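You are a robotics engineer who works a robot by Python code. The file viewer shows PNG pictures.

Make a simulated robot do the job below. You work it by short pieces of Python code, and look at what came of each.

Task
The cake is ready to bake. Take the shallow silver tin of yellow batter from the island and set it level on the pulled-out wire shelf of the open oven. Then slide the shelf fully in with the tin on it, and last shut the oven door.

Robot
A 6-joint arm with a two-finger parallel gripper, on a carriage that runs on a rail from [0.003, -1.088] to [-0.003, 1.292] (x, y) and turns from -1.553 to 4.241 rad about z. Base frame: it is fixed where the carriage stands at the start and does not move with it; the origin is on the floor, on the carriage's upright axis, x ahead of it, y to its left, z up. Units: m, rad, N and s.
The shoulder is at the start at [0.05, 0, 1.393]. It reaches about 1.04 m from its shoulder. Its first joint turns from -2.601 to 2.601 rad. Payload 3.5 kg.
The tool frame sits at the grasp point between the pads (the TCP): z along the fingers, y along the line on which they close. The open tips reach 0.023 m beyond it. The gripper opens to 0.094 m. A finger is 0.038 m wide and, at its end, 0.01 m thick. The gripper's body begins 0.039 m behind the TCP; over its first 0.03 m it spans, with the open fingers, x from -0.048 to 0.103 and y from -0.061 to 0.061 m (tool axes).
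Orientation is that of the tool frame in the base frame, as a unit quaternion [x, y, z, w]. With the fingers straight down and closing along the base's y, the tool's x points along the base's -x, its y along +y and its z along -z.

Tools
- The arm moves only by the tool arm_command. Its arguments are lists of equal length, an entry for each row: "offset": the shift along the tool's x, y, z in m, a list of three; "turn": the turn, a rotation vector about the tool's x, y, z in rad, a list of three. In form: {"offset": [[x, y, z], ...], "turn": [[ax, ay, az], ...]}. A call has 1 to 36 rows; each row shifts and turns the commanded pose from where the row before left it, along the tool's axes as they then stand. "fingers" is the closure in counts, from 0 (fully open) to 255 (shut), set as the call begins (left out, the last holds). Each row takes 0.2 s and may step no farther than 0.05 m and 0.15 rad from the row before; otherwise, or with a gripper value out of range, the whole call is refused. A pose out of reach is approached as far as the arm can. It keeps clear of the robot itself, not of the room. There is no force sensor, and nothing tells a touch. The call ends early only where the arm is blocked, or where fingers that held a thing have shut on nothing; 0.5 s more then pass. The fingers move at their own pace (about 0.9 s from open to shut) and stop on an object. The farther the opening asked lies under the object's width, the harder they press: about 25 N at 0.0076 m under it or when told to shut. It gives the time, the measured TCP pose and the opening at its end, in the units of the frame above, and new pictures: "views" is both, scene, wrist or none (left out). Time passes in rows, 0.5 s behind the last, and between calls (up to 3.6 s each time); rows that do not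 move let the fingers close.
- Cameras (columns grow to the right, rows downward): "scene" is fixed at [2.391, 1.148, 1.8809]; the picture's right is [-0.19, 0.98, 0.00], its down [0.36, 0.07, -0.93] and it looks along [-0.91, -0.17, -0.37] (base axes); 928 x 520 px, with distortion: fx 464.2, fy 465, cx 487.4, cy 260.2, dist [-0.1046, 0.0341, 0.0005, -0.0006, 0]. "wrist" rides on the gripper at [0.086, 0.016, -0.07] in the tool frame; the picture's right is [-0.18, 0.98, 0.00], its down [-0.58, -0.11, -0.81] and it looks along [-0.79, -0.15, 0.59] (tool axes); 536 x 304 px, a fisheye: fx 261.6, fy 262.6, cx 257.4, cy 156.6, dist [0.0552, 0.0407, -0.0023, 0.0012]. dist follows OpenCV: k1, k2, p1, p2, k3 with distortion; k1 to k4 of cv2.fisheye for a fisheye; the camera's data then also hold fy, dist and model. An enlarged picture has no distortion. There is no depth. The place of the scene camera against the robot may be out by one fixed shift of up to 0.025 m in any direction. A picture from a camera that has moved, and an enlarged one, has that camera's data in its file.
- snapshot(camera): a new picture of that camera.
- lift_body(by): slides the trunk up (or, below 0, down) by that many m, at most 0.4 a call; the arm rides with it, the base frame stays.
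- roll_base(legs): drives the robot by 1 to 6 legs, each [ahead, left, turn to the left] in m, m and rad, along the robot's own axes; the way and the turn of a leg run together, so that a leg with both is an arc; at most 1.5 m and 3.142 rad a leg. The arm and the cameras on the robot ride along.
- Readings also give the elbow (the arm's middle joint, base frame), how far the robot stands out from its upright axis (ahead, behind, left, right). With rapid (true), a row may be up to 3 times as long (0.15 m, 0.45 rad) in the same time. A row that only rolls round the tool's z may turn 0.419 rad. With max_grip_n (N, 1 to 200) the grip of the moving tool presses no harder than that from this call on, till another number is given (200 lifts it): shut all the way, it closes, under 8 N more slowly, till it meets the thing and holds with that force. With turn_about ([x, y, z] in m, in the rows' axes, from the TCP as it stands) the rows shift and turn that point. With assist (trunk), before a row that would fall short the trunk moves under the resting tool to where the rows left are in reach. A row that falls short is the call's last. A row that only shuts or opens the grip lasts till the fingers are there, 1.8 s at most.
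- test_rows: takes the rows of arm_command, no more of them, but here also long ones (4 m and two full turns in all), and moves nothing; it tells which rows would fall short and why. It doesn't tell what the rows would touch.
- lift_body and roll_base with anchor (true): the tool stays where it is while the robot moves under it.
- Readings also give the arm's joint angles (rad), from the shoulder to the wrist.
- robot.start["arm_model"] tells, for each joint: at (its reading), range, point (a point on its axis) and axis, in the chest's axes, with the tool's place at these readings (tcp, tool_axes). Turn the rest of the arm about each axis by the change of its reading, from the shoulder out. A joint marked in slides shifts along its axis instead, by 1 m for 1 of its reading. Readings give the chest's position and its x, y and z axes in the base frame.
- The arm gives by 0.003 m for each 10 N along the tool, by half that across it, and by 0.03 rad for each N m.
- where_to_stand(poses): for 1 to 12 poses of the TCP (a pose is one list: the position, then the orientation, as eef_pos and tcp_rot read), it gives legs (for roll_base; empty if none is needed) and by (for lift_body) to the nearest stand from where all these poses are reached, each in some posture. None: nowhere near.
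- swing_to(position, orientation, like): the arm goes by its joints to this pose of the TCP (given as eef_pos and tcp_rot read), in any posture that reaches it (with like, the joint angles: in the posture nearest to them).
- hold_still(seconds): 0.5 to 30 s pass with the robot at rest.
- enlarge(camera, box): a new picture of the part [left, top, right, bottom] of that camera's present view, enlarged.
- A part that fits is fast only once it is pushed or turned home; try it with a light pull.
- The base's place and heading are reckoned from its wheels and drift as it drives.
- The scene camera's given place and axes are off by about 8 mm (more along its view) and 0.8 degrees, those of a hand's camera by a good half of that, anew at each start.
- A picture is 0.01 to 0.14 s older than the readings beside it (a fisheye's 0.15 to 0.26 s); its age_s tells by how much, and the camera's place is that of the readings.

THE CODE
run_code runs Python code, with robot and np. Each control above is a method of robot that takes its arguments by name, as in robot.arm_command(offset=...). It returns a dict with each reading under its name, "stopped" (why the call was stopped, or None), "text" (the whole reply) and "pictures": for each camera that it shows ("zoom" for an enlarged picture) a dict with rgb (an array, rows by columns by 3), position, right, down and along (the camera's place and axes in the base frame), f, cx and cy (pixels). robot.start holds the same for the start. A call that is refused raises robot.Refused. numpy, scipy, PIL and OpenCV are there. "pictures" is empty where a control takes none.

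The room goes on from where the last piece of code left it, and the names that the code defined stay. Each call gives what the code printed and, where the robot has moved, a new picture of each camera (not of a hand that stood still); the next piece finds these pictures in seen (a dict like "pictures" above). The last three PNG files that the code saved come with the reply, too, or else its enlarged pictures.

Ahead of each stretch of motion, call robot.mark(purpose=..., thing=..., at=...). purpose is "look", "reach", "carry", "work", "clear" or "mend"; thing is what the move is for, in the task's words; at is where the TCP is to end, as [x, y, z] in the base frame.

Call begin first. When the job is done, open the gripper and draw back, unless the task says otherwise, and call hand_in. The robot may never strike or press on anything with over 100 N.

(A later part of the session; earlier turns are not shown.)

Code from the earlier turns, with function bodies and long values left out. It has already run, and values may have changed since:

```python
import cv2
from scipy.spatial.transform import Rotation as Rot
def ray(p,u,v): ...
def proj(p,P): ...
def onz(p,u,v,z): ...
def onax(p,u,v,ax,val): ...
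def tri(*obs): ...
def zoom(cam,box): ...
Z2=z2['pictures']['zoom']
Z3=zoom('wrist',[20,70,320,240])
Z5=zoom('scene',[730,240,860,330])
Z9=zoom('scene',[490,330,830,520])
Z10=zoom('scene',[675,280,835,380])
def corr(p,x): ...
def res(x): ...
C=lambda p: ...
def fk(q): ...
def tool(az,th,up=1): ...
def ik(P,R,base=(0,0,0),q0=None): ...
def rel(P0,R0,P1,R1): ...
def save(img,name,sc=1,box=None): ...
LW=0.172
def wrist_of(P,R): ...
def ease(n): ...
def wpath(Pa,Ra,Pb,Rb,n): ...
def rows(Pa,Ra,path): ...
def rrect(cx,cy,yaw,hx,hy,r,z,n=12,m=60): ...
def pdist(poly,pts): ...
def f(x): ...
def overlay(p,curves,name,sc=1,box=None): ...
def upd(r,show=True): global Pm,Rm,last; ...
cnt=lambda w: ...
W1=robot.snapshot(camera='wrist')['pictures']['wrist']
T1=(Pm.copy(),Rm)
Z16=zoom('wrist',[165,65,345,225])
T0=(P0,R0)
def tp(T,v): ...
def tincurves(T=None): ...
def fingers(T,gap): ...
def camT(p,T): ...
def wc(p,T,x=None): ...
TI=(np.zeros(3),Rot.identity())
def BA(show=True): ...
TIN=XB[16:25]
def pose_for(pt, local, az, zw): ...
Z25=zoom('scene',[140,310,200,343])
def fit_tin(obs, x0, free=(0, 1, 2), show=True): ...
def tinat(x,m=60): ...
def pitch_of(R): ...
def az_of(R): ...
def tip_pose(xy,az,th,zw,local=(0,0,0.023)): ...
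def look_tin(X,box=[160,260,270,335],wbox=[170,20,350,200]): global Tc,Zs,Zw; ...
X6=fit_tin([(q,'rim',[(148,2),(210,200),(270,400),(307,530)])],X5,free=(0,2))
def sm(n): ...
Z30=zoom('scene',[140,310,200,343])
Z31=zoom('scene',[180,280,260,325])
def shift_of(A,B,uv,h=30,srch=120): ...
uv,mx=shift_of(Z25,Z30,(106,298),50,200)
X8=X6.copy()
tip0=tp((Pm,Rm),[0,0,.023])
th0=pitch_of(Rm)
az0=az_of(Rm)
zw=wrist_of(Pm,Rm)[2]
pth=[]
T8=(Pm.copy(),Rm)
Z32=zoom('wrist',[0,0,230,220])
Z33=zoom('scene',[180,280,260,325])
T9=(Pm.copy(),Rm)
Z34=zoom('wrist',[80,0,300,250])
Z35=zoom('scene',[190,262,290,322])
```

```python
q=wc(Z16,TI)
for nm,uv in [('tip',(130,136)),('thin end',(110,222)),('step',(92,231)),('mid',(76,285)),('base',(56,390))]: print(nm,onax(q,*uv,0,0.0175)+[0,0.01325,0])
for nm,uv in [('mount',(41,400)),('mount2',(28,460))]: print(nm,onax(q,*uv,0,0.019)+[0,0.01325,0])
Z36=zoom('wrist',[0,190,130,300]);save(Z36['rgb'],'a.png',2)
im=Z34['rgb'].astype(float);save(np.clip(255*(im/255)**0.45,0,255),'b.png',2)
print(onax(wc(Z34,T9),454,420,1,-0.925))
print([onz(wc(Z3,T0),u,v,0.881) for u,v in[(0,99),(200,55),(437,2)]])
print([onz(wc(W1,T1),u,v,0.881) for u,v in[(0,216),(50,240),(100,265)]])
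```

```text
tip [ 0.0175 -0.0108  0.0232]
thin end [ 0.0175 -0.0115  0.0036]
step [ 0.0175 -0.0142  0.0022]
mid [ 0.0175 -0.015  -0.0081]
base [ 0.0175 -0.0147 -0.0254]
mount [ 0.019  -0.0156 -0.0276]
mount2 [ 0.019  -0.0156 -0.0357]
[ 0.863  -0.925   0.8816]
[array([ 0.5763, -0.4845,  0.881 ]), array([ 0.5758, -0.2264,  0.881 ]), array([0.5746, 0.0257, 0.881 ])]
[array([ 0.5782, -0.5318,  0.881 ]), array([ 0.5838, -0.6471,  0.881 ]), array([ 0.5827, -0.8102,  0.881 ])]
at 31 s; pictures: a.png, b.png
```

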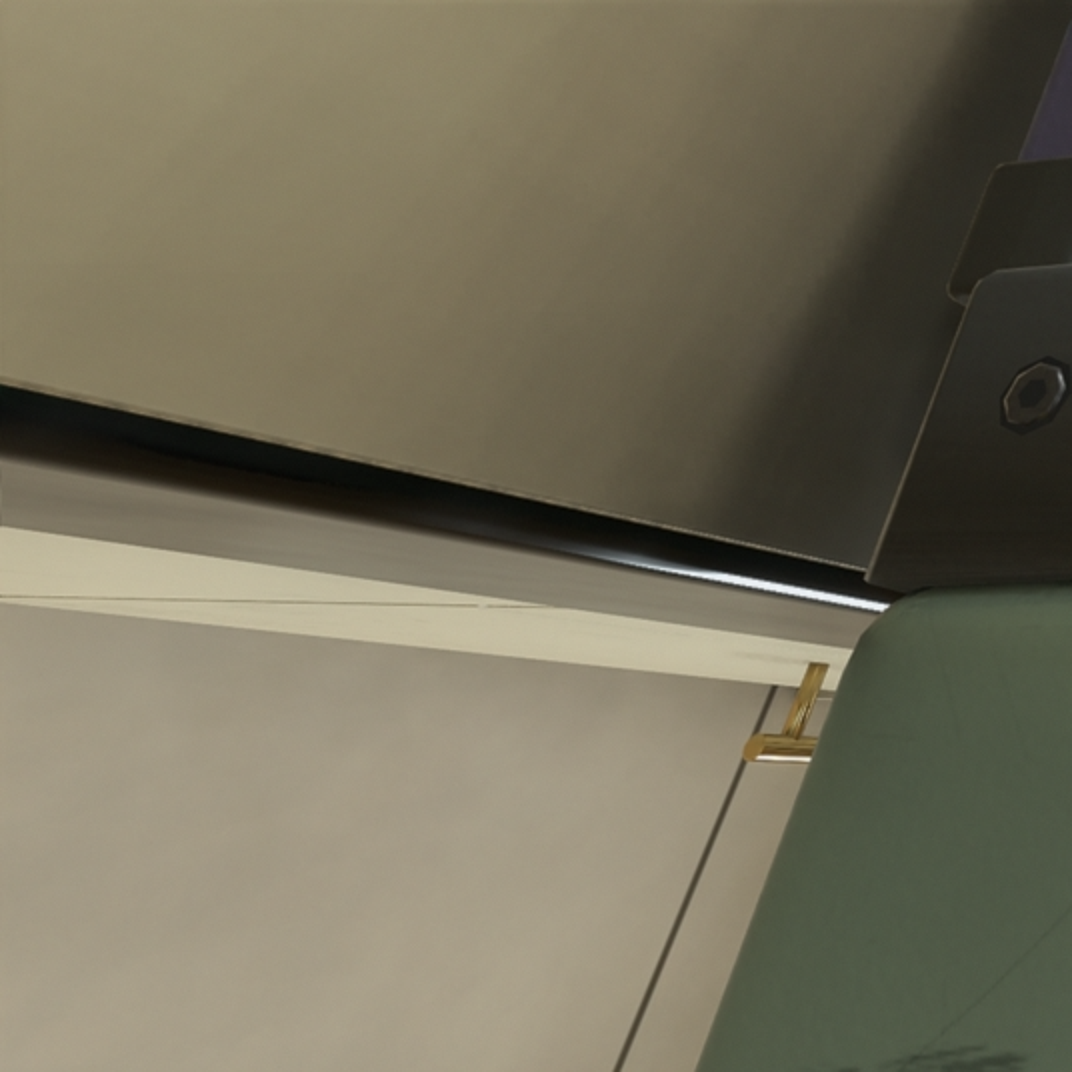

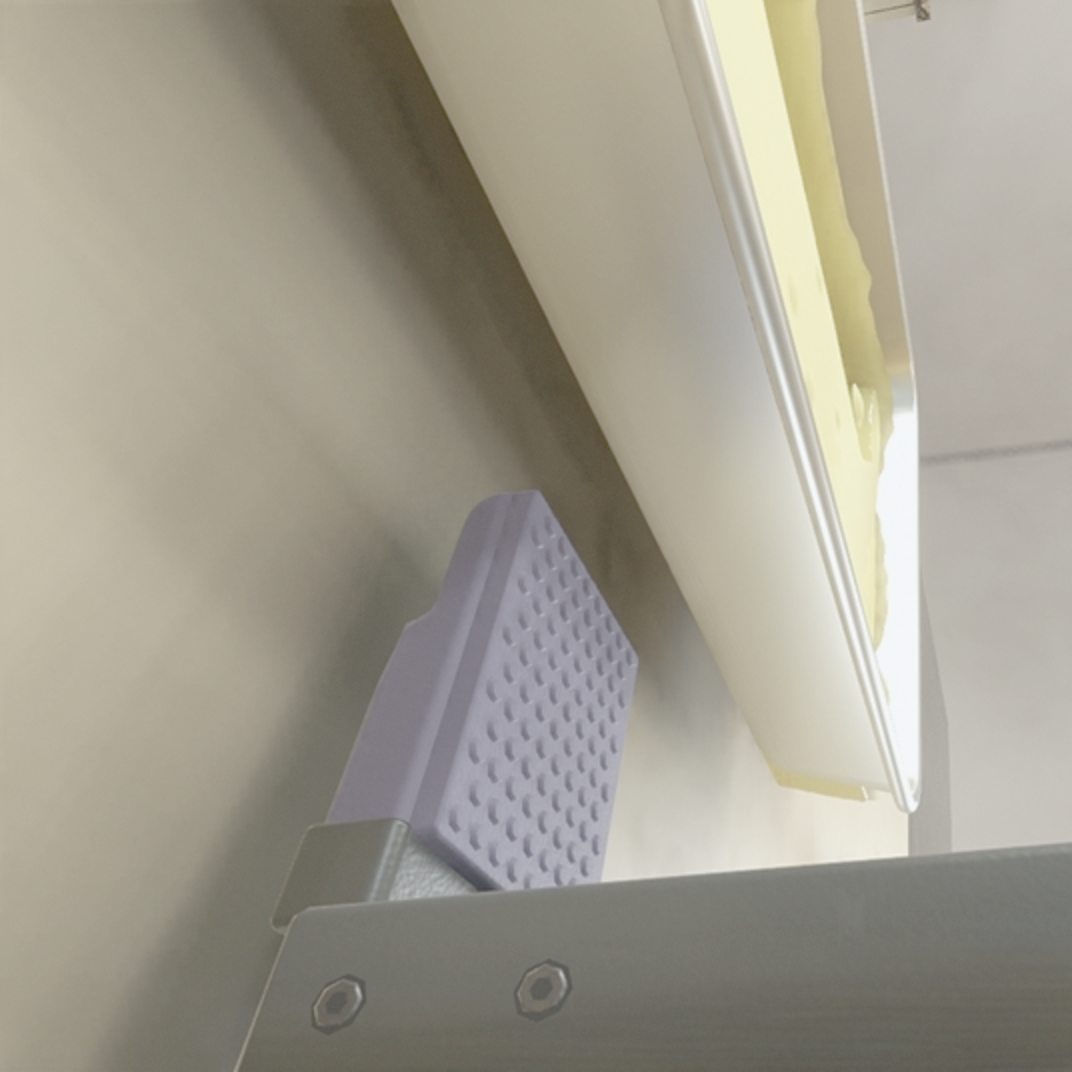

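```python
print([onax(wc(Z34,T9),u,v,0,0.729) for u,v in[(182,50),(240,150)]])
robot.mark(purpose='reach',thing='shallow silver tin of yellow batter',at=[0.701,-0.396,0.936])
r=upd(robot.lift_body(by=-0.007))
Pt=Pm+[0.046,-0.001,0]
r=upd(robot.arm_command(**rows(Pm,Rm,[(Pm+(Pt-Pm)*u,Rm) for u in sm(5)])))
T10=(Pm.copy(),Rm)
Z37=zoom('wrist',[80,0,300,250]);Z38=zoom('scene',[190,262,290,322])
Z37g=dict(Z37);Z37g['rgb']=np.clip(255*(Z37['rgb']/255.)**0.6,0,255)
overlay(wc(Z37g,T10),tinat(X8)+[fingers(T10,.08)],'a.png',2);overlay(C(Z38),tinat(X8)[:1],'b.png')
print('tin shift',shift_of(Z35,Z38,(40,335),28,40))
```

```text
[array([ 0.729 , -0.3519,  0.8633]), array([ 0.729 , -0.3889,  0.8641])]
time_s: 32.1
eef_pos: [0.6342, -0.3938, 0.9366]
tcp_rot: [0.518, 0.504, 0.483, 0.494]
finger_gap: 0.08
joint angles: [0.757, 0.0, 0.094, 0.073, 1.501, -0.731, 0.052]
elbow: [0.3877, -0.323, 0.9452]
trunk travel left (down, up): [-0.47, 0.5]
robot x, y, heading: [-0.002, 0.0006, -0.0]
stands out: [0.659, 0.287, 1.502, 1.299]
chest position: [-0.0007, -0.0002, 0.9451]
chest axes: [[1.0, 0.0, 0.0], [0.0, 1.0, 0.0], [0.0, 0.0, 1.0]]
az -1.43 pitch 2.58 roll 0.14 wrist [ 0.4624 -0.3895  0.9443]
time_s: 33.4
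eef_pos: [0.68, -0.3963, 0.9366]
tcp_rot: [0.52, 0.504, 0.481, 0.494]
finger_gap: 0.08
joint angles: [0.707, 0.0, 0.112, 0.091, 1.496, -0.679, 0.059]
elbow: [0.4316, -0.3269, 0.9428]
joints allow a turn about the tool's z of: [2.967, -2.967]
trunk travel left (down, up): [-0.47, 0.5]
robot x, y, heading: [-0.002, 0.0006, -0.0]
stands out: [0.706, 0.287, 1.502, 1.299]
chest position: [-0.0007, -0.0003, 0.9453]
chest axes: [[1.0, 0.0, -0.0001], [0.0, 1.0, 0.0001], [0.0001, -0.0001, 1.0]]
az -1.66 pitch 2.81 roll 0.13 wrist [ 0.5083 -0.3913  0.945 ]
tin shift ((40, 335), 0.9813127517700195)
at 33 s; pictures: scene, wrist, a.png, b.png
```

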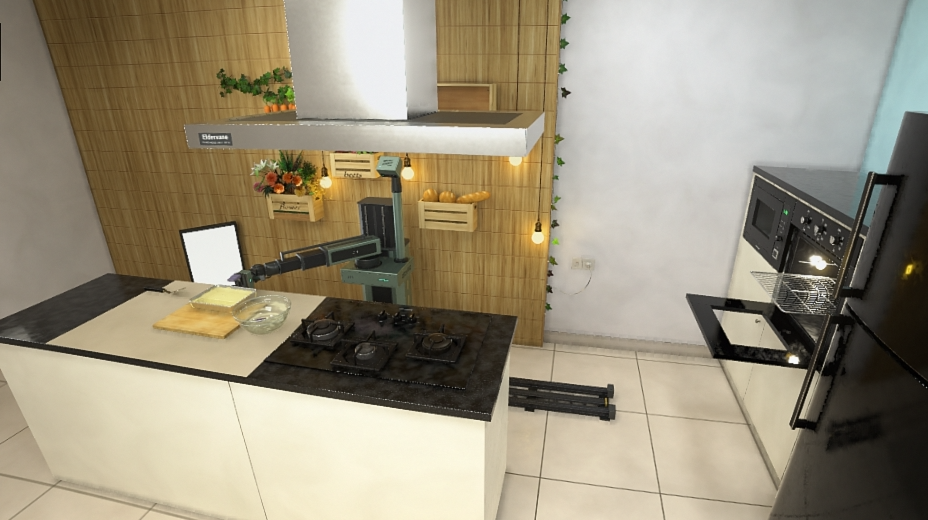

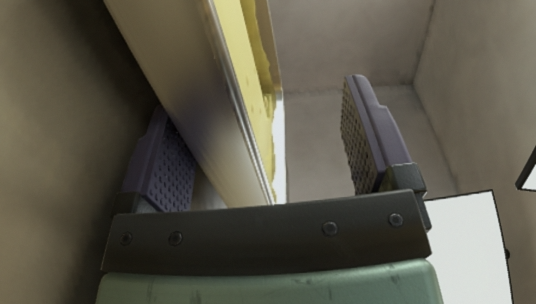

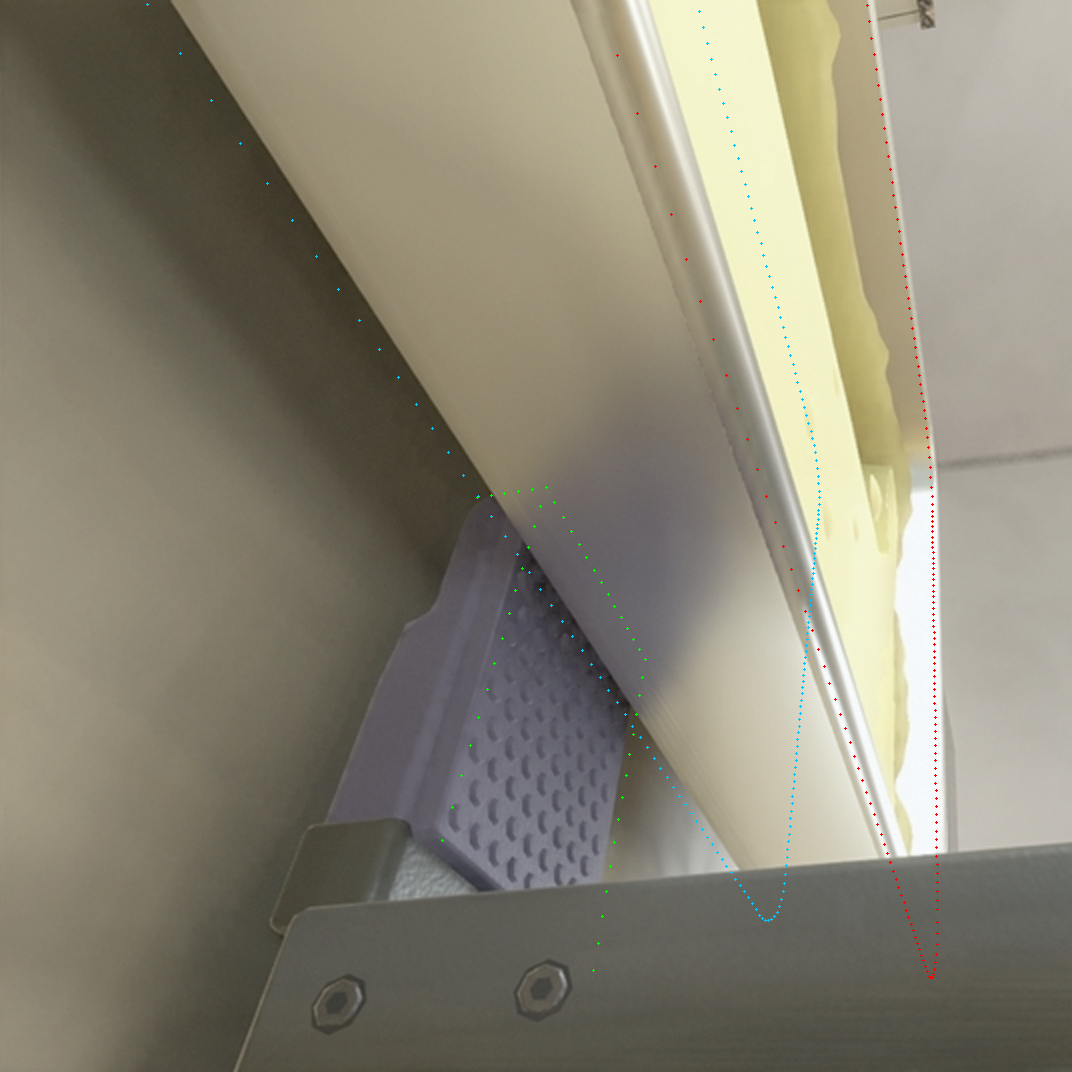

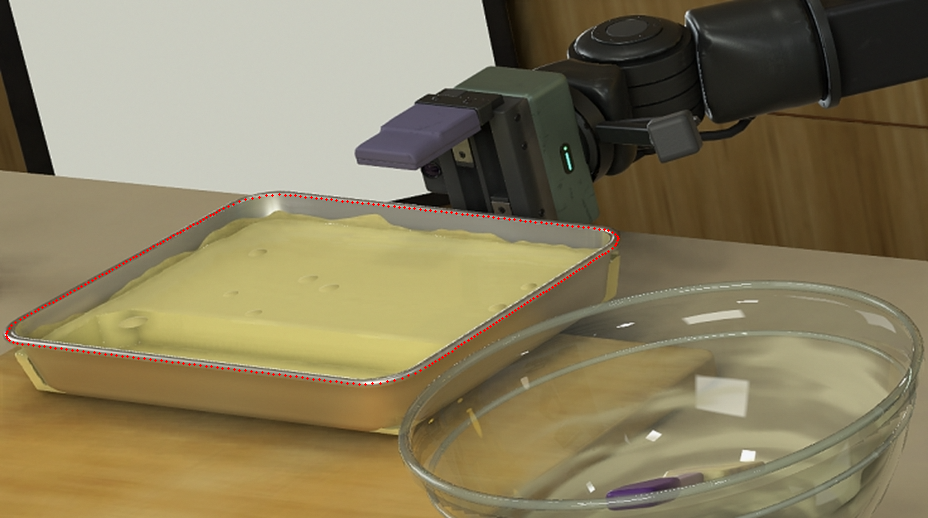

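```python
Pt=Pm+[0.0245,0,0]
r=upd(robot.arm_command(**rows(Pm,Rm,[(Pm+(Pt-Pm)*u,Rm) for u in sm(4)])))
T11=(Pm.copy(),Rm)
Z39=zoom('wrist',[80,0,300,250]);Z40=zoom('scene',[190,262,290,322])
def gam(p,g=0.6):
    q=dict(p);q['rgb']=np.clip(255*(p['rgb']/255.)**g,0,255).astype(np.uint8);return q
overlay(wc(gam(Z39),T11),tinat(X8)+[fingers(T11,.08)],'a.png',2);overlay(C(Z40),tinat(X8)[:1],'b.png')
print('tin shift',shift_of(Z35,Z40,(40,335),28,40))
```

```text
time_s: 34.7
eef_pos: [0.7043, -0.3943, 0.9364]
tcp_rot: [0.52, 0.505, 0.481, 0.494]
finger_gap: 0.0806
joint angles: [0.679, 0.0, 0.12, 0.099, 1.491, -0.653, 0.063]
elbow: [0.4584, -0.3293, 0.9426]
joints allow a turn about the tool's z of: [2.793, -2.967]
trunk travel left (down, up): [-0.47, 0.5]
robot x, y, heading: [-0.002, 0.0006, -0.0]
stands out: [0.73, 0.287, 1.502, 1.299]
chest position: [-0.0007, -0.0002, 0.9453]
chest axes: [[1.0, 0.0, 0.0], [0.0, 1.0, 0.0], [0.0, 0.0, 1.0]]
az -1.60 pitch 2.87 roll 0.07 wrist [ 0.5326 -0.3895  0.945 ]
tin shift ((39, 336), 0.8950560092926025)
at 35 s; pictures: scene, wrist, a.png, b.png
```

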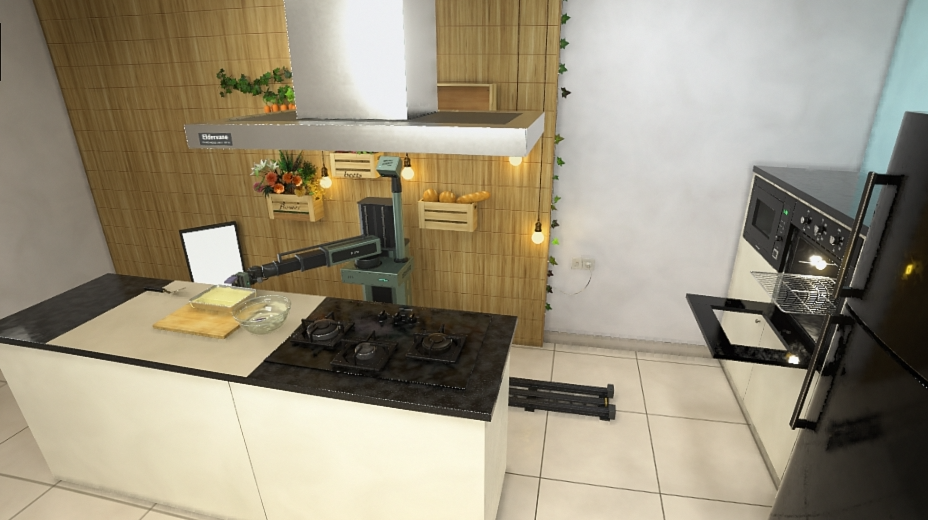

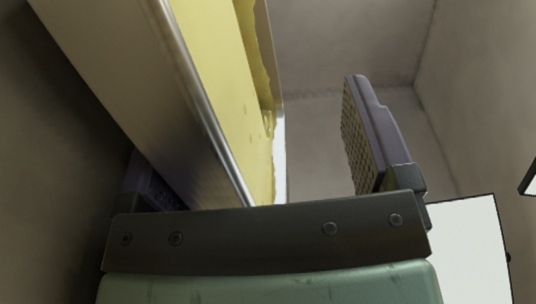

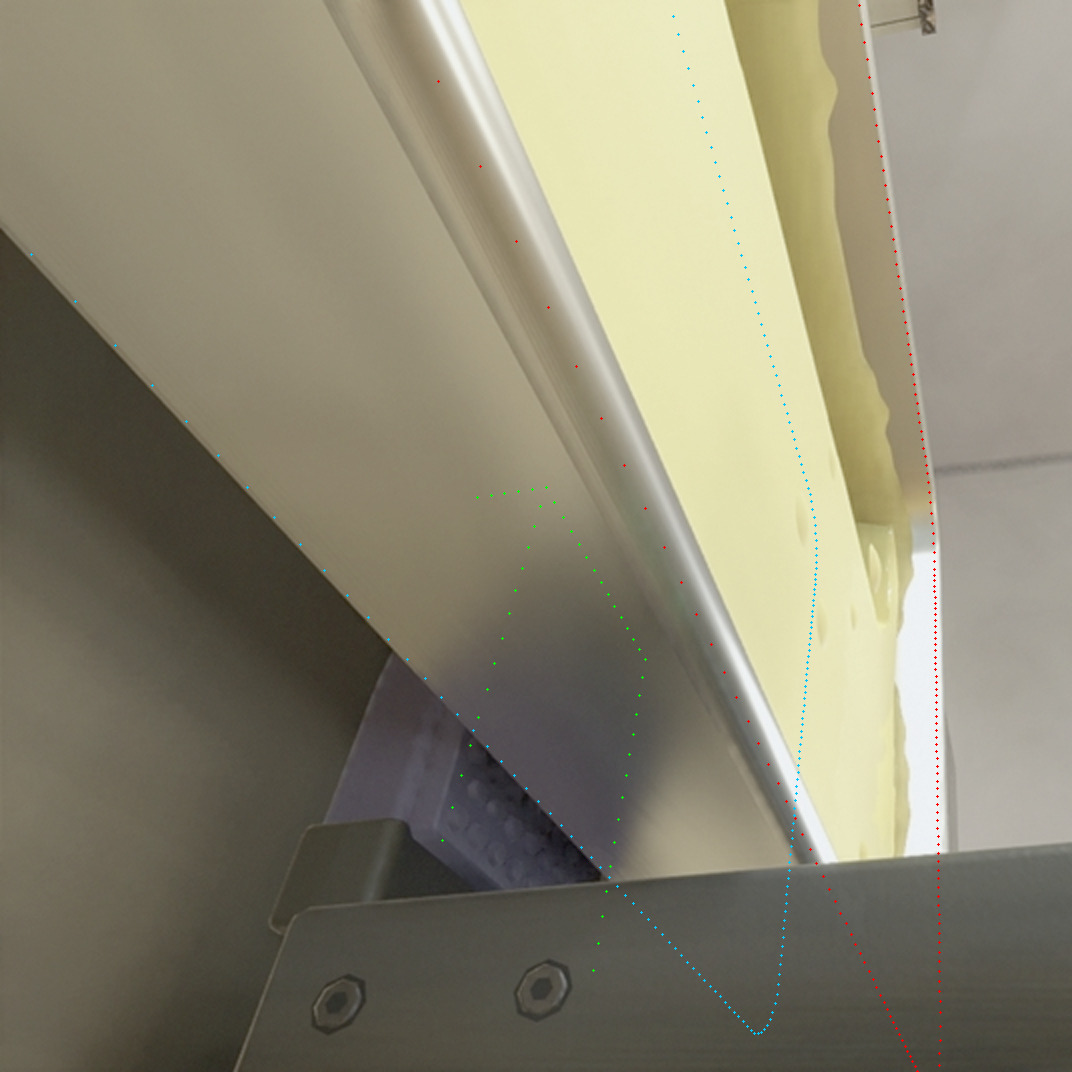

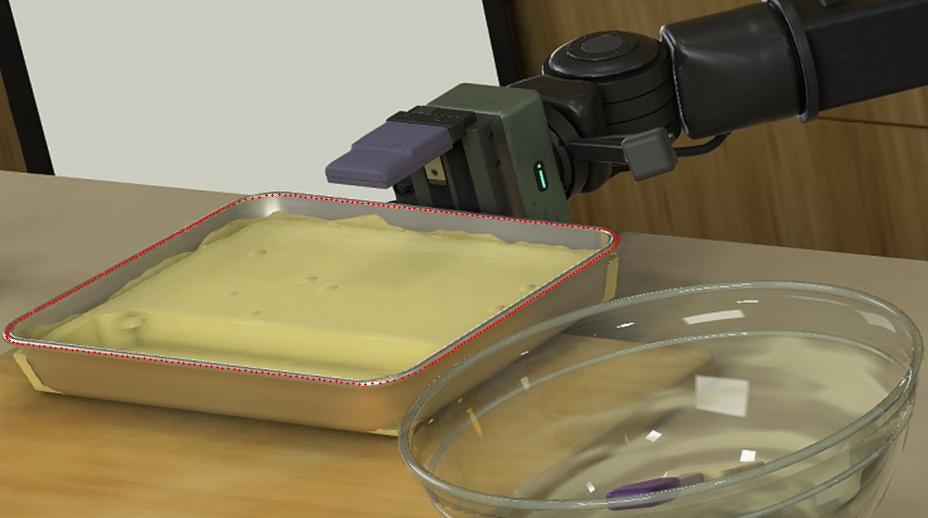

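```python
r=upd(robot.arm_command(offset=[[0,0,0]],turn=[[0,0,0]],fingers=cnt(0.050),views='none'),False);print(last['finger_gap'],last['chest axes'][2])
r=upd(robot.arm_command(offset=[[0,0,0]],turn=[[0,0,0]],fingers=255))
T12=(Pm.copy(),Rm)
Z41=zoom('wrist',[80,0,300,250]);Z42=zoom('scene',[180,258,290,325])
overlay(wc(gam(Z41),T12),[fingers(T12,last['finger_gap'])],'a.png',2);overlay(C(Z42),tinat(X8)[:1],'b.png')
```

```text
0.0516 [0.0003, -0.0002, 1.0]
time_s: 37.1
eef_pos: [0.7057, -0.3945, 0.9339]
tcp_rot: [0.524, 0.508, 0.479, 0.488]
finger_gap: 0.0379
joint angles: [0.679, 0.0, 0.12, 0.099, 1.466, -0.653, 0.089]
elbow: [0.4556, -0.3287, 0.943]
joints allow a turn about the tool's z of: [2.793, -2.967]
trunk travel left (down, up): [-0.47, 0.5]
robot x, y, heading: [-0.002, 0.0006, -0.0]
stands out: [0.731, 0.287, 1.502, 1.299]
chest position: [-0.0002, -0.0004, 0.9451]
chest axes: [[1.0, 0.0, -0.0006], [0.0, 1.0, 0.0003], [0.0006, -0.0003, 1.0]]
az -1.42 pitch 3.73 roll 0.35 wrist [ 0.5341 -0.3902  0.9451]
at 37 s; pictures: scene, wrist, a.png, b.png
```

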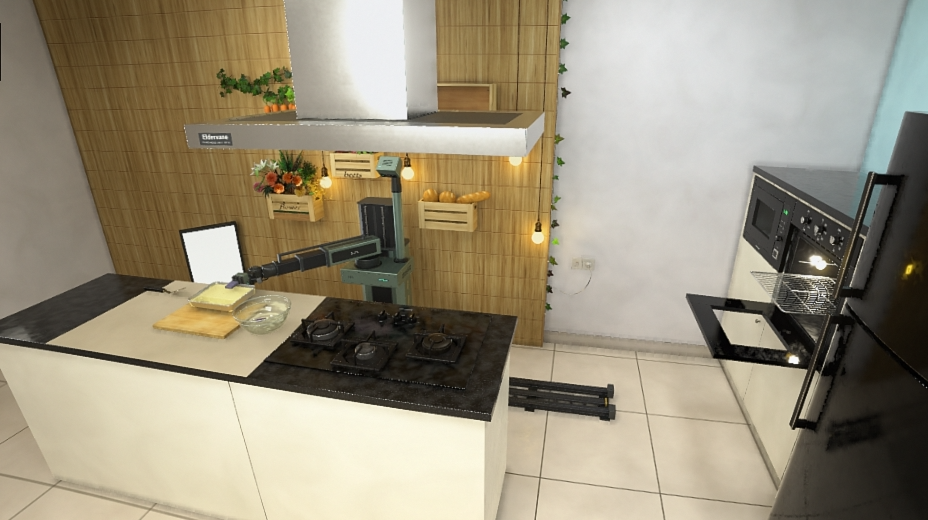

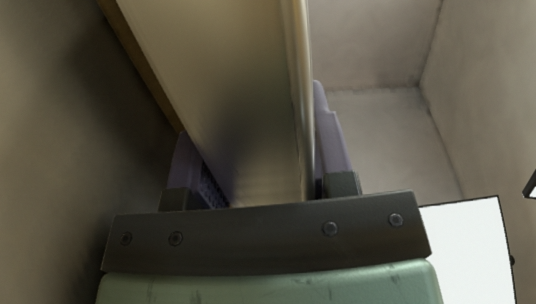

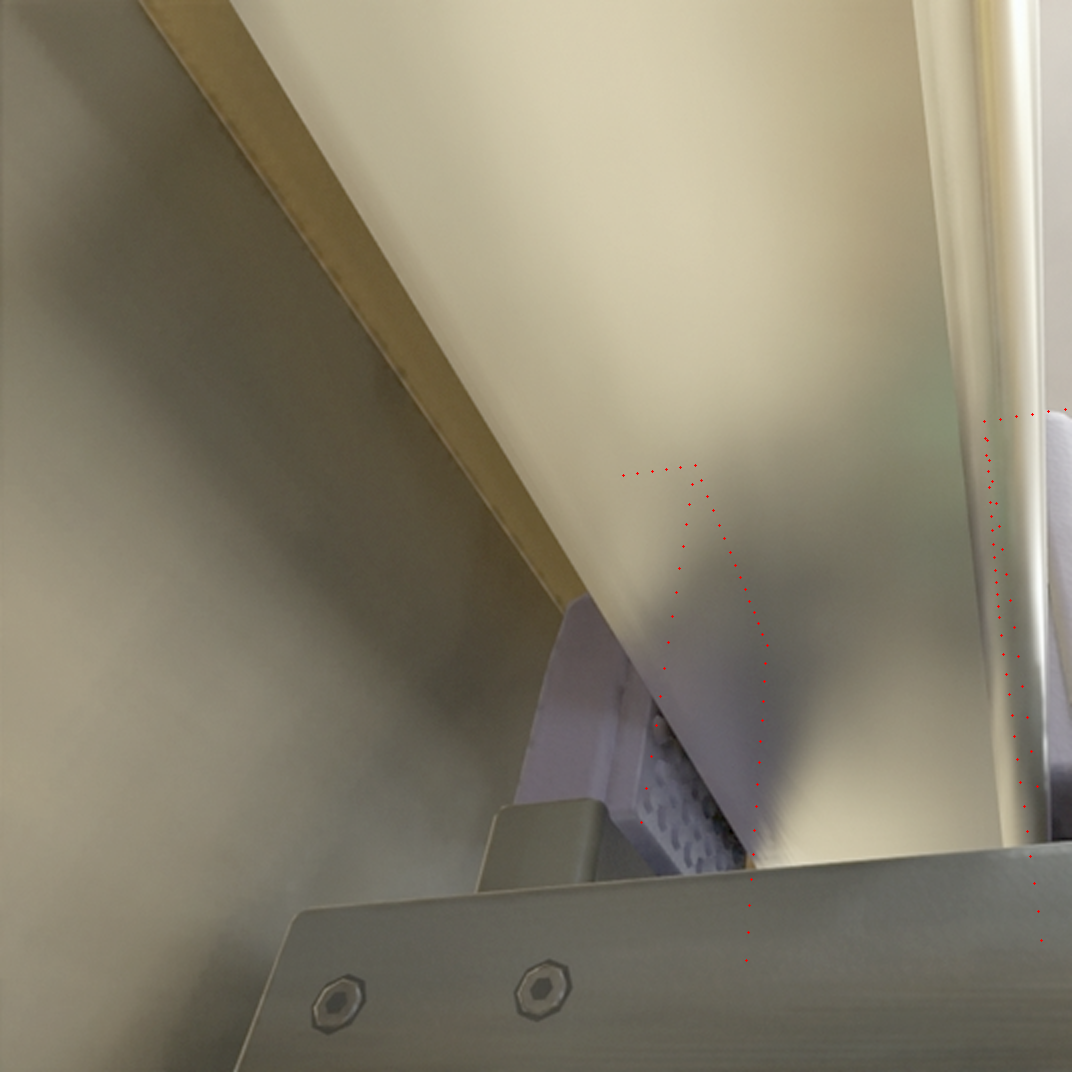

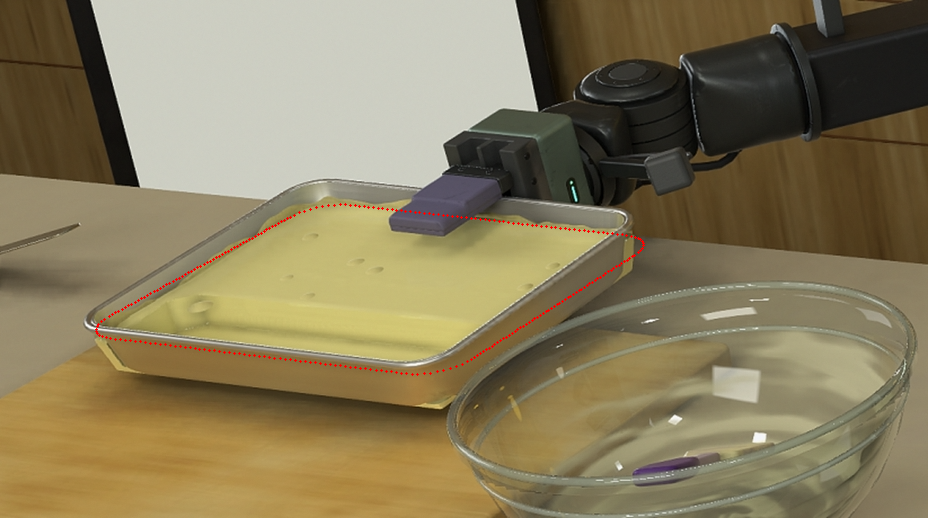

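```python
robot.mark(purpose='carry',thing='shallow silver tin of yellow batter',at=[0.28,2.06,1.0])
# commanded pose (the measured one sags under the load)
Rc=T11[1];Pc=T11[0].copy()
def go(Wt=None,dR=None,n=8,prof=sm,**kw):
    """shift the wrist level by Wt (dx,dy) and turn the tool about it by dR (base axes)"""
    global Pc,Rc
    W=wrist_of(Pc,Rc);d=np.r_[Wt if Wt is not None else [0,0],0];rv=dR.as_rotvec() if dR is not None else np.zeros(3);pth=[]
    for u in prof(n):
        R=Rot.from_rotvec(rv*u)*Rc;pth.append((W+d*u+LW*R.apply([0,0,1]),R))
    rw=rows(Pc,Rc,pth);t=robot.test_rows(**rw)['text']
    if 'every row' not in t: print('NOT RUN',t);return None
    Pc,Rc=pth[-1]
    return upd(robot.arm_command(**rw,**kw))
r=go(None,tool(az_of(Rm),-0.2)*Rm.inv(),4,views='none')
if r and r['stopped'] is None and abs(r['finger_gap']-0.038)<0.002:
    r=upd(robot.lift_body(by=0.12));Pc=Pc+[0,0,0.12]
T13=(Pm.copy(),Rm)
Z43=zoom('scene',[170,228,290,318]);Z44=zoom('wrist',[80,0,300,250])
# the tin in the hand
def tin_in_hand(T,off=np.array([0.001,0.0172,0.0665])):
    _,_,_,hx,hy,r,z,a,zb=TIN;out=[]
    for c in (rrect(0,0,0,hx,hy,r,0),rrect(0,0,0,hx-a,hy-a,r-a*.5,zb-z)):
        out.append(tp(T,np.stack([c[:,1],c[:,2],c[:,0]],1)+off))
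    return out
overlay(C(Z43),tin_in_hand(T13)[:1],'a.png');overlay(wc(gam(Z44),T13),tin_in_hand(T13),'b.png',1)
```

```text
time_s: 38.5
eef_pos: [0.7054, -0.3955, 0.9454]
tcp_rot: [0.504, 0.488, 0.497, 0.511]
finger_gap: 0.0379
joint angles: [0.679, 0.0, 0.12, 0.099, 1.599, -0.651, -0.019]
elbow: [0.4575, -0.3238, 0.9445]
joints allow a turn about the tool's z of: [2.967, -2.967]
trunk travel left (down, up): [-0.47, 0.5]
robot x, y, heading: [-0.002, 0.0006, -0.0]
stands out: [0.729, 0.287, 1.502, 1.299]
chest position: [-0.0002, -0.0015, 0.9445]
chest axes: [[1.0, 0.0, -0.0006], [0.0, 1.0, 0.0003], [0.0006, -0.0003, 1.0]]
az -1.72 pitch -0.91 roll 0.13 wrist [ 0.5335 -0.3903  0.9427]
time_s: 40.5
eef_pos: [0.7051, -0.3949, 1.0661]
tcp_rot: [0.501, 0.487, 0.498, 0.513]
finger_gap: 0.0379
joint angles: [0.679, 0.0, 0.12, 0.099, 1.609, -0.651, -0.031]
elbow: [0.4534, -0.3285, 1.0615]
trunk travel left (down, up): [-0.59, 0.38]
robot x, y, heading: [-0.002, 0.0006, -0.0]
stands out: [0.73, 0.287, 1.502, 1.299]
chest position: [-0.0001, -0.0004, 1.0631]
chest axes: [[1.0, 0.0, -0.0005], [0.0, 1.0, 0.0003], [0.0005, -0.0003, 1.0]]
az -1.66 pitch -1.32 roll -0.04 wrist [ 0.5332 -0.3899  1.0621]
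at 42 s; pictures: scene, wrist, a.png, b.png
```

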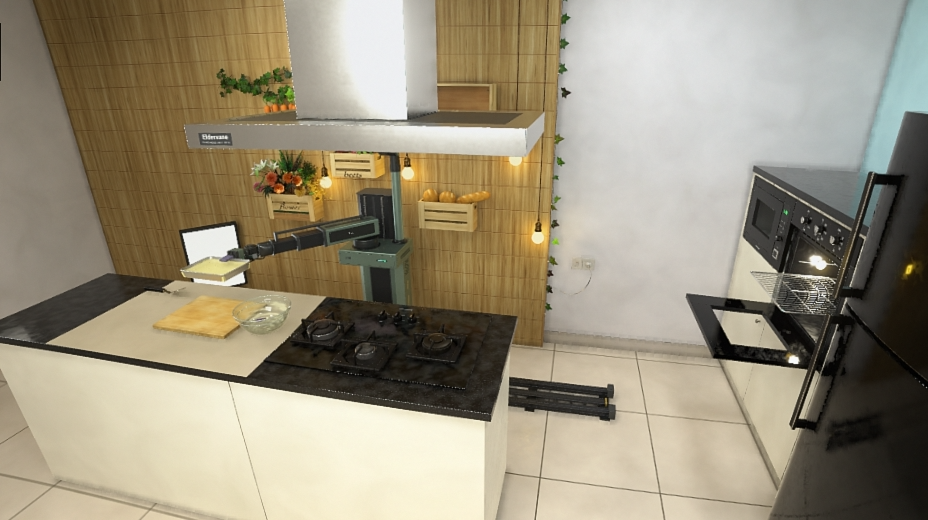

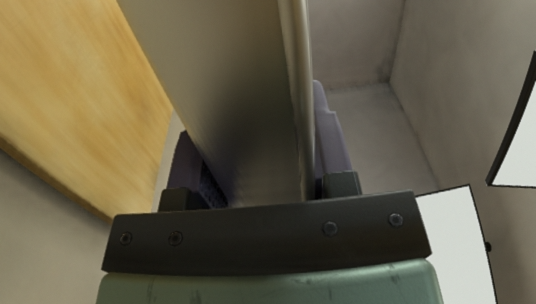

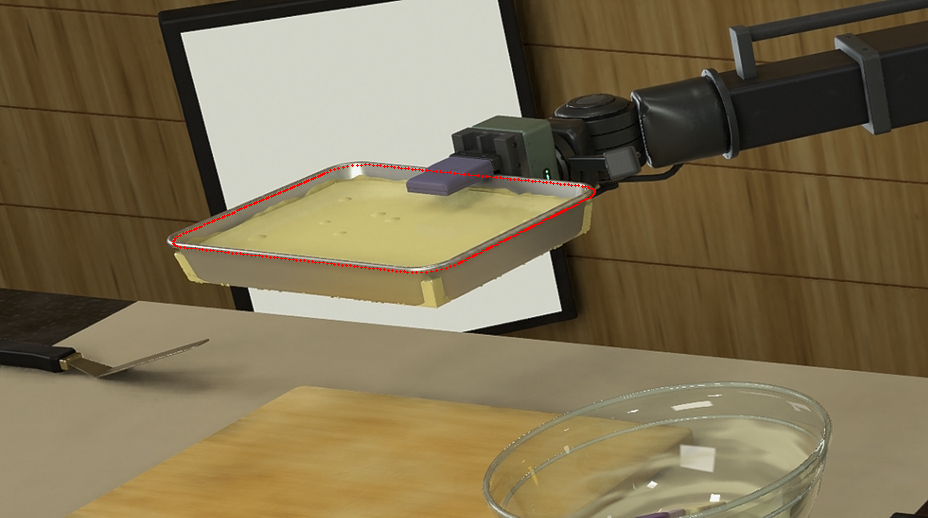

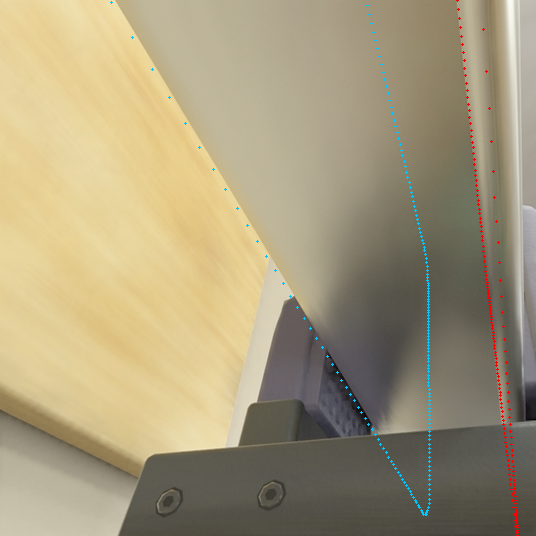

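```python
print('plinth',onz(C(Z9),608,100,0),onz(C(Z9),680,251,0),onz(C(Z9),765,430,0))
for yf in (2.26,2.28):
    print('yf',yf)
    print(' oven top far',onax(C(Z2),484,97,1,yf),' panel bottom far',onax(C(Z2),470,152,1,yf),' top near',onax(C(Z2),655,187,1,yf))
    a=onax(C(Z10),560,118,1,yf);print(' hinge far',a,' door',onz(C(Z10),91,67,a[2]),onz(C(Z10),238,370,a[2]))
for z in (0.96,0.98,1.0):
    print('shelf',z,[onz(C(Z5),u,v,z) for u,v in [(184,179),(382,406),(660,213)]])
zc=last['chest position'][2]
for P in ([0.28,2.05,zc],[0.28,2.28,zc],[0.28,1.5,zc],[0.28,2.05,zc-0.05]):
    print(P,robot.where_to_stand(poses=[P+tool(90,0).as_quat().tolist()])['text'])
```

```text
plinth [-0.5426  2.3185  0.    ] [0.0532 2.3092 0.    ] [ 0.5412  2.301  -0.    ]
yf 2.26
 oven top far [0.0117 2.26   1.3523]  panel bottom far [0.0167 2.26   1.2308]  top near [0.6161 2.26   1.3546]
 hinge far [0.0632 2.26   0.8094]  door [0.0348 1.8056 0.8094] [0.625  1.8033 0.8094]
yf 2.28
 oven top far [-0.0313  2.28    1.3428]  panel bottom far [-0.0262  2.28    1.2191]  top near [0.584  2.28   1.3451]
 hinge far [0.0211 2.28   0.79  ]  door [-0.0078  1.8174  0.79  ] [0.5931 1.8151 0.79  ]
shelf 0.96 [array([0.0234, 2.1103, 0.96  ]), array([0.4722, 2.1063, 0.96  ]), array([0.0192, 2.5102, 0.96  ])]
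shelf 0.98 [array([0.0749, 2.0895, 0.98  ]), array([0.5139, 2.0856, 0.98  ]), array([0.0708, 2.4807, 0.98  ])]
shelf 1.0 [array([0.1264, 2.0687, 1.    ]), array([0.5557, 2.0649, 1.    ]), array([0.1223, 2.4512, 1.    ])]
[0.28, 2.05, 1.0631] legs: [[-0.0031, 1.2025, 0.0]]
by: 0.0
[0.28, 2.28, 1.0631] legs: None
by: None
[0.28, 1.5, 1.0631] legs: [[-0.0018, 0.6775, 0.0]]
by: 0.0
[0.28, 2.05, 1.0131] legs: None
by: None
at 42 s; pictures: scene, wrist
```

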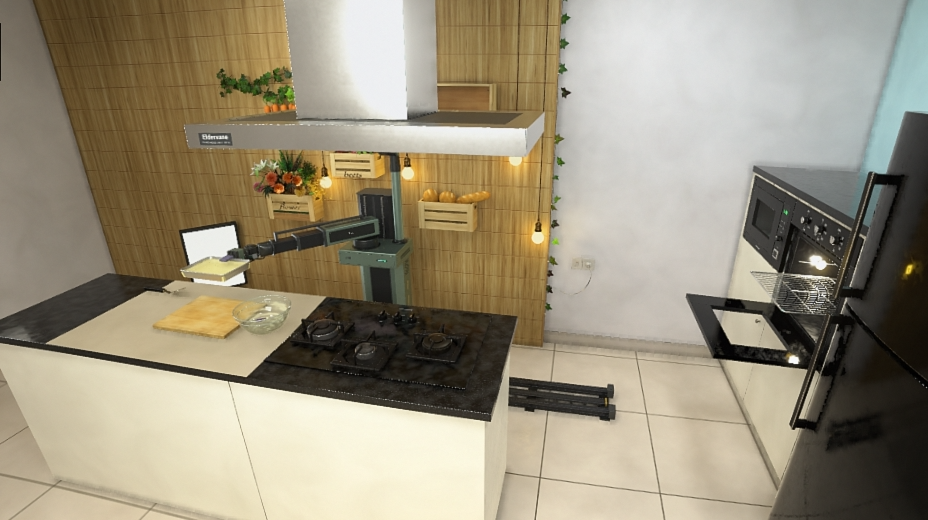

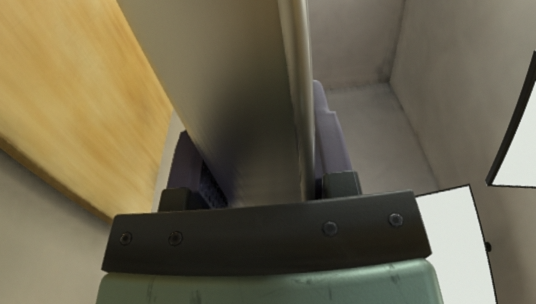

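```python
Pc,Rc=Pm.copy(),Rm
W=wrist_of(Pc,Rc)
r=go(np.array([0.42,-0.29])-W[:2],tool(0,-0.3)*Rm.inv(),8,views='none')
if r and r['stopped'] is None:
    r=upd(robot.roll_base(legs=[[-0.003,1.285,0],[0,0,1.571]]))
T14=(Pm.copy(),Rm)
Z45=zoom('scene',[660,205,860,345]);Z46=zoom('wrist',[0,0,230,220]);Z47=zoom('wrist',[300,0,536,200])
overlay(C(Z45),tin_in_hand(T14)[:1],'a.png');save(gam(Z46)['rgb'],'b.png',2);save(gam(Z47)['rgb'],'c.png',2)
```

```text
time_s: 43.5
eef_pos: [0.5905, -0.2904, 1.0637]
tcp_rot: [0.496, 0.5, 0.501, 0.502]
finger_gap: 0.0379
joint angles: [0.668, 0.0, 0.045, 0.024, 1.583, -0.674, -0.012]
elbow: [0.3399, -0.2292, 1.0626]
joints allow a turn about the tool's z of: [2.967, -2.967]
trunk travel left (down, up): [-0.59, 0.38]
robot x, y, heading: [-0.002, 0.0006, -0.0]
stands out: [0.614, 0.287, 1.502, 1.299]
chest position: [-0.0002, -0.0002, 1.0632]
chest axes: [[1.0, 0.0, -0.0004], [0.0, 1.0, 0.0001], [0.0004, -0.0001, 1.0]]
az 0.17 pitch -0.40 roll -0.29 wrist [ 0.4185 -0.2909  1.0625]
time_s: 53.7
eef_pos: [0.2897, 1.8791, 1.063]
tcp_rot: [-0.005, 0.708, 0.707, 0.005]
finger_gap: 0.0379
joint angles: [0.668, 0.0, 0.045, 0.024, 1.569, -0.67, -0.014]
elbow: [0.2283, 1.6287, 1.0619]
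trunk travel left (down, up): [-0.589, 0.381]
robot x, y, heading: [-0.003, 1.2883, 1.567]
stands out: [0.615, 2.588, 0.231, 0.339]
chest position: [-0.0042, 1.2885, 1.063]
chest axes: [[0.003, 1.0, -0.0005], [-1.0, 0.003, 0.0002], [0.0002, 0.0005, 1.0]]
az 90.00 pitch 0.08 roll -0.81 wrist [0.2897 1.7071 1.0632]
at 54 s; pictures: scene, wrist, a.png, b.png, c.png
```

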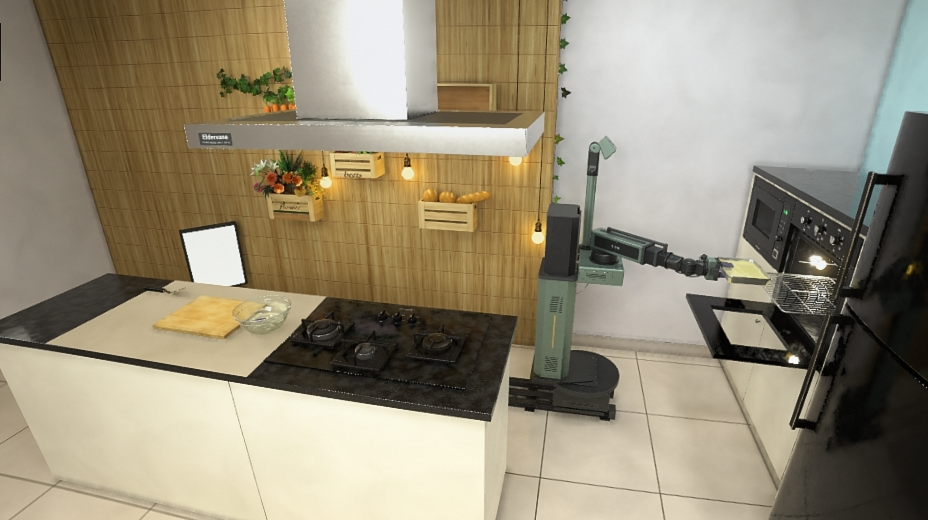

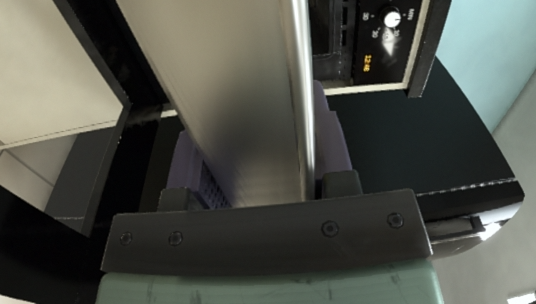

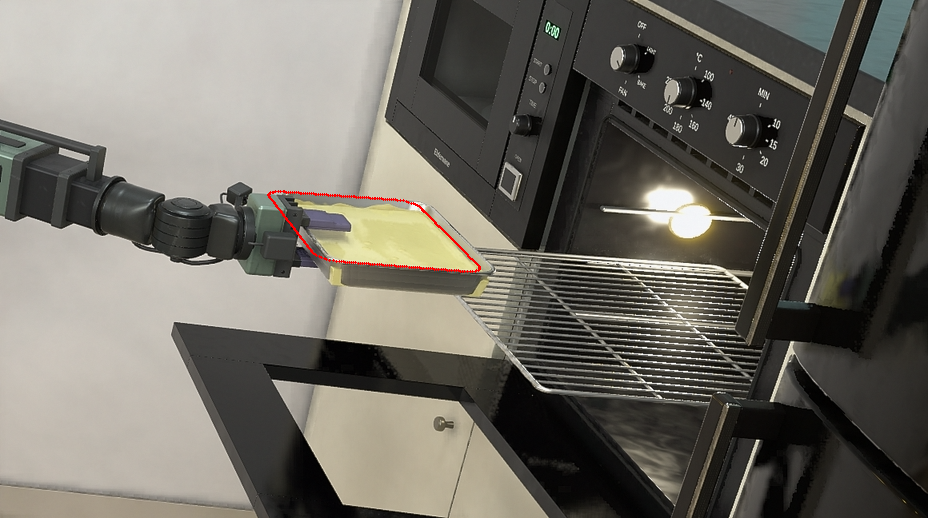

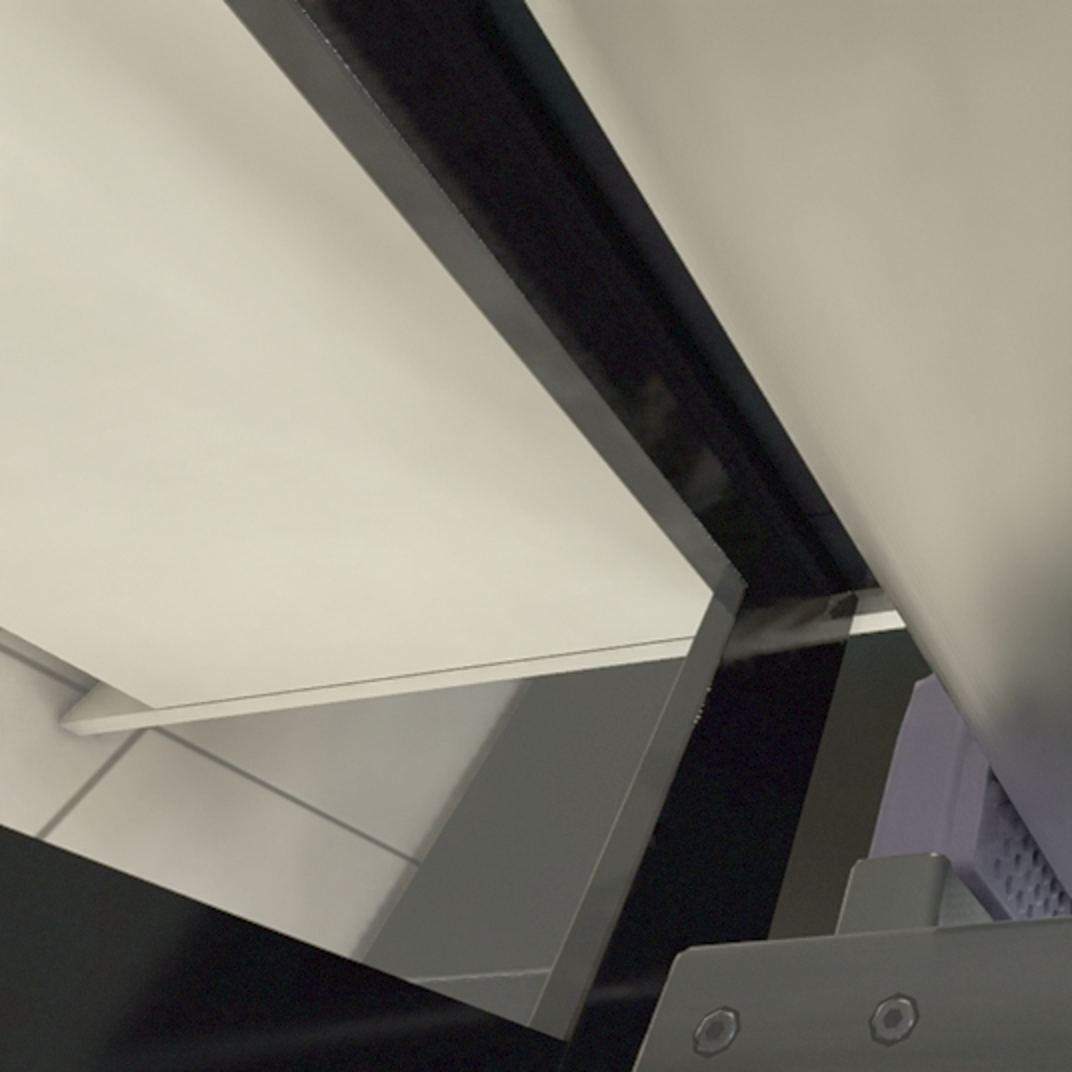

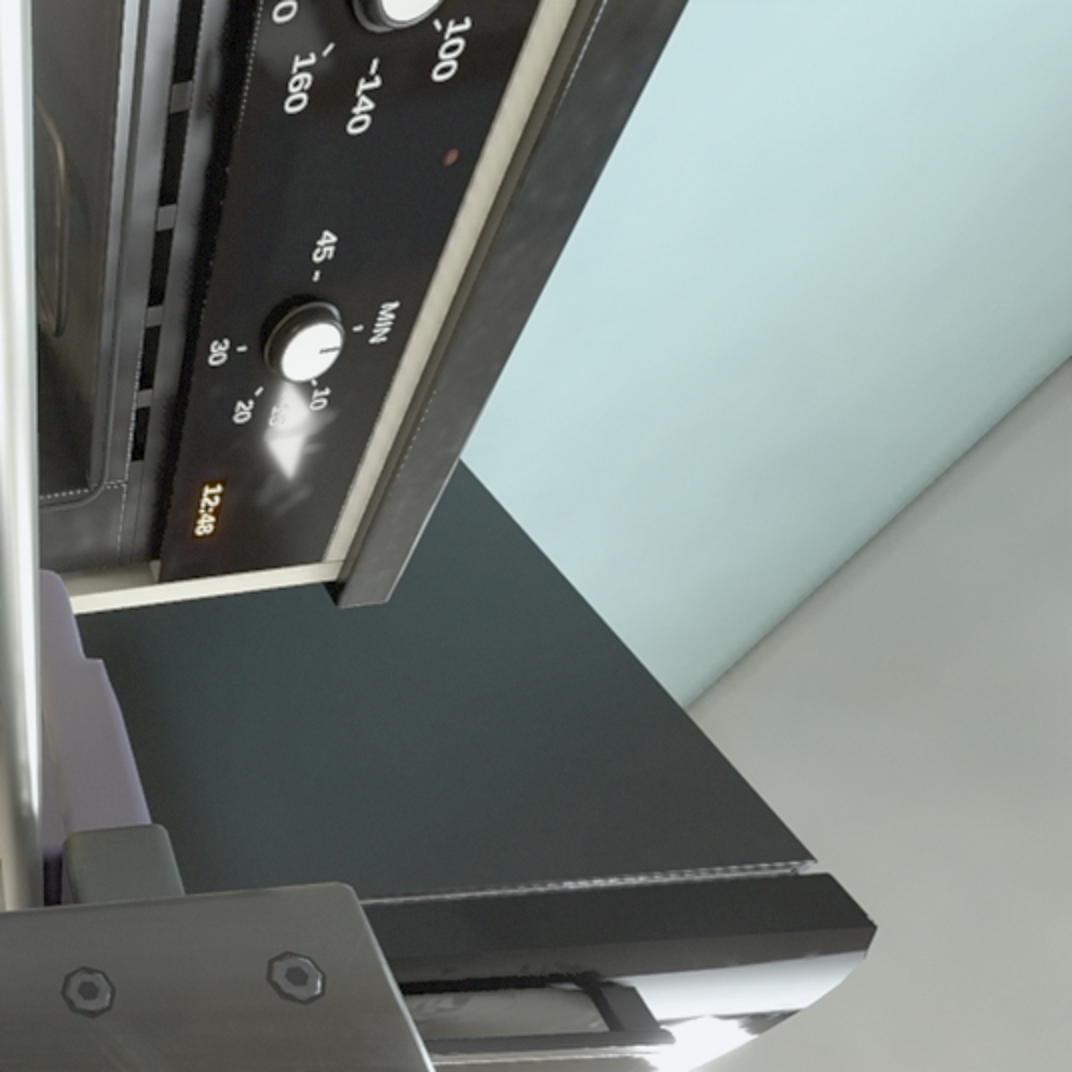

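```python
Z48=zoom('scene',[700,248,780,292]);Z49=zoom('scene',[795,205,865,260]);Z50=zoom('scene',[675,280,835,380])
OFF=np.array([0.0,0.0178,0.068])
overlay(C(Z48),tin_in_hand(T14,OFF)[:1]+[fingers(T14,.0379)],'a.png');save(gam(Z49)['rgb'],'b.png');save(gam(Z50,.5)['rgb'],'c.png')
```

```text
at 54 s; pictures: a.png, b.png, c.png
```

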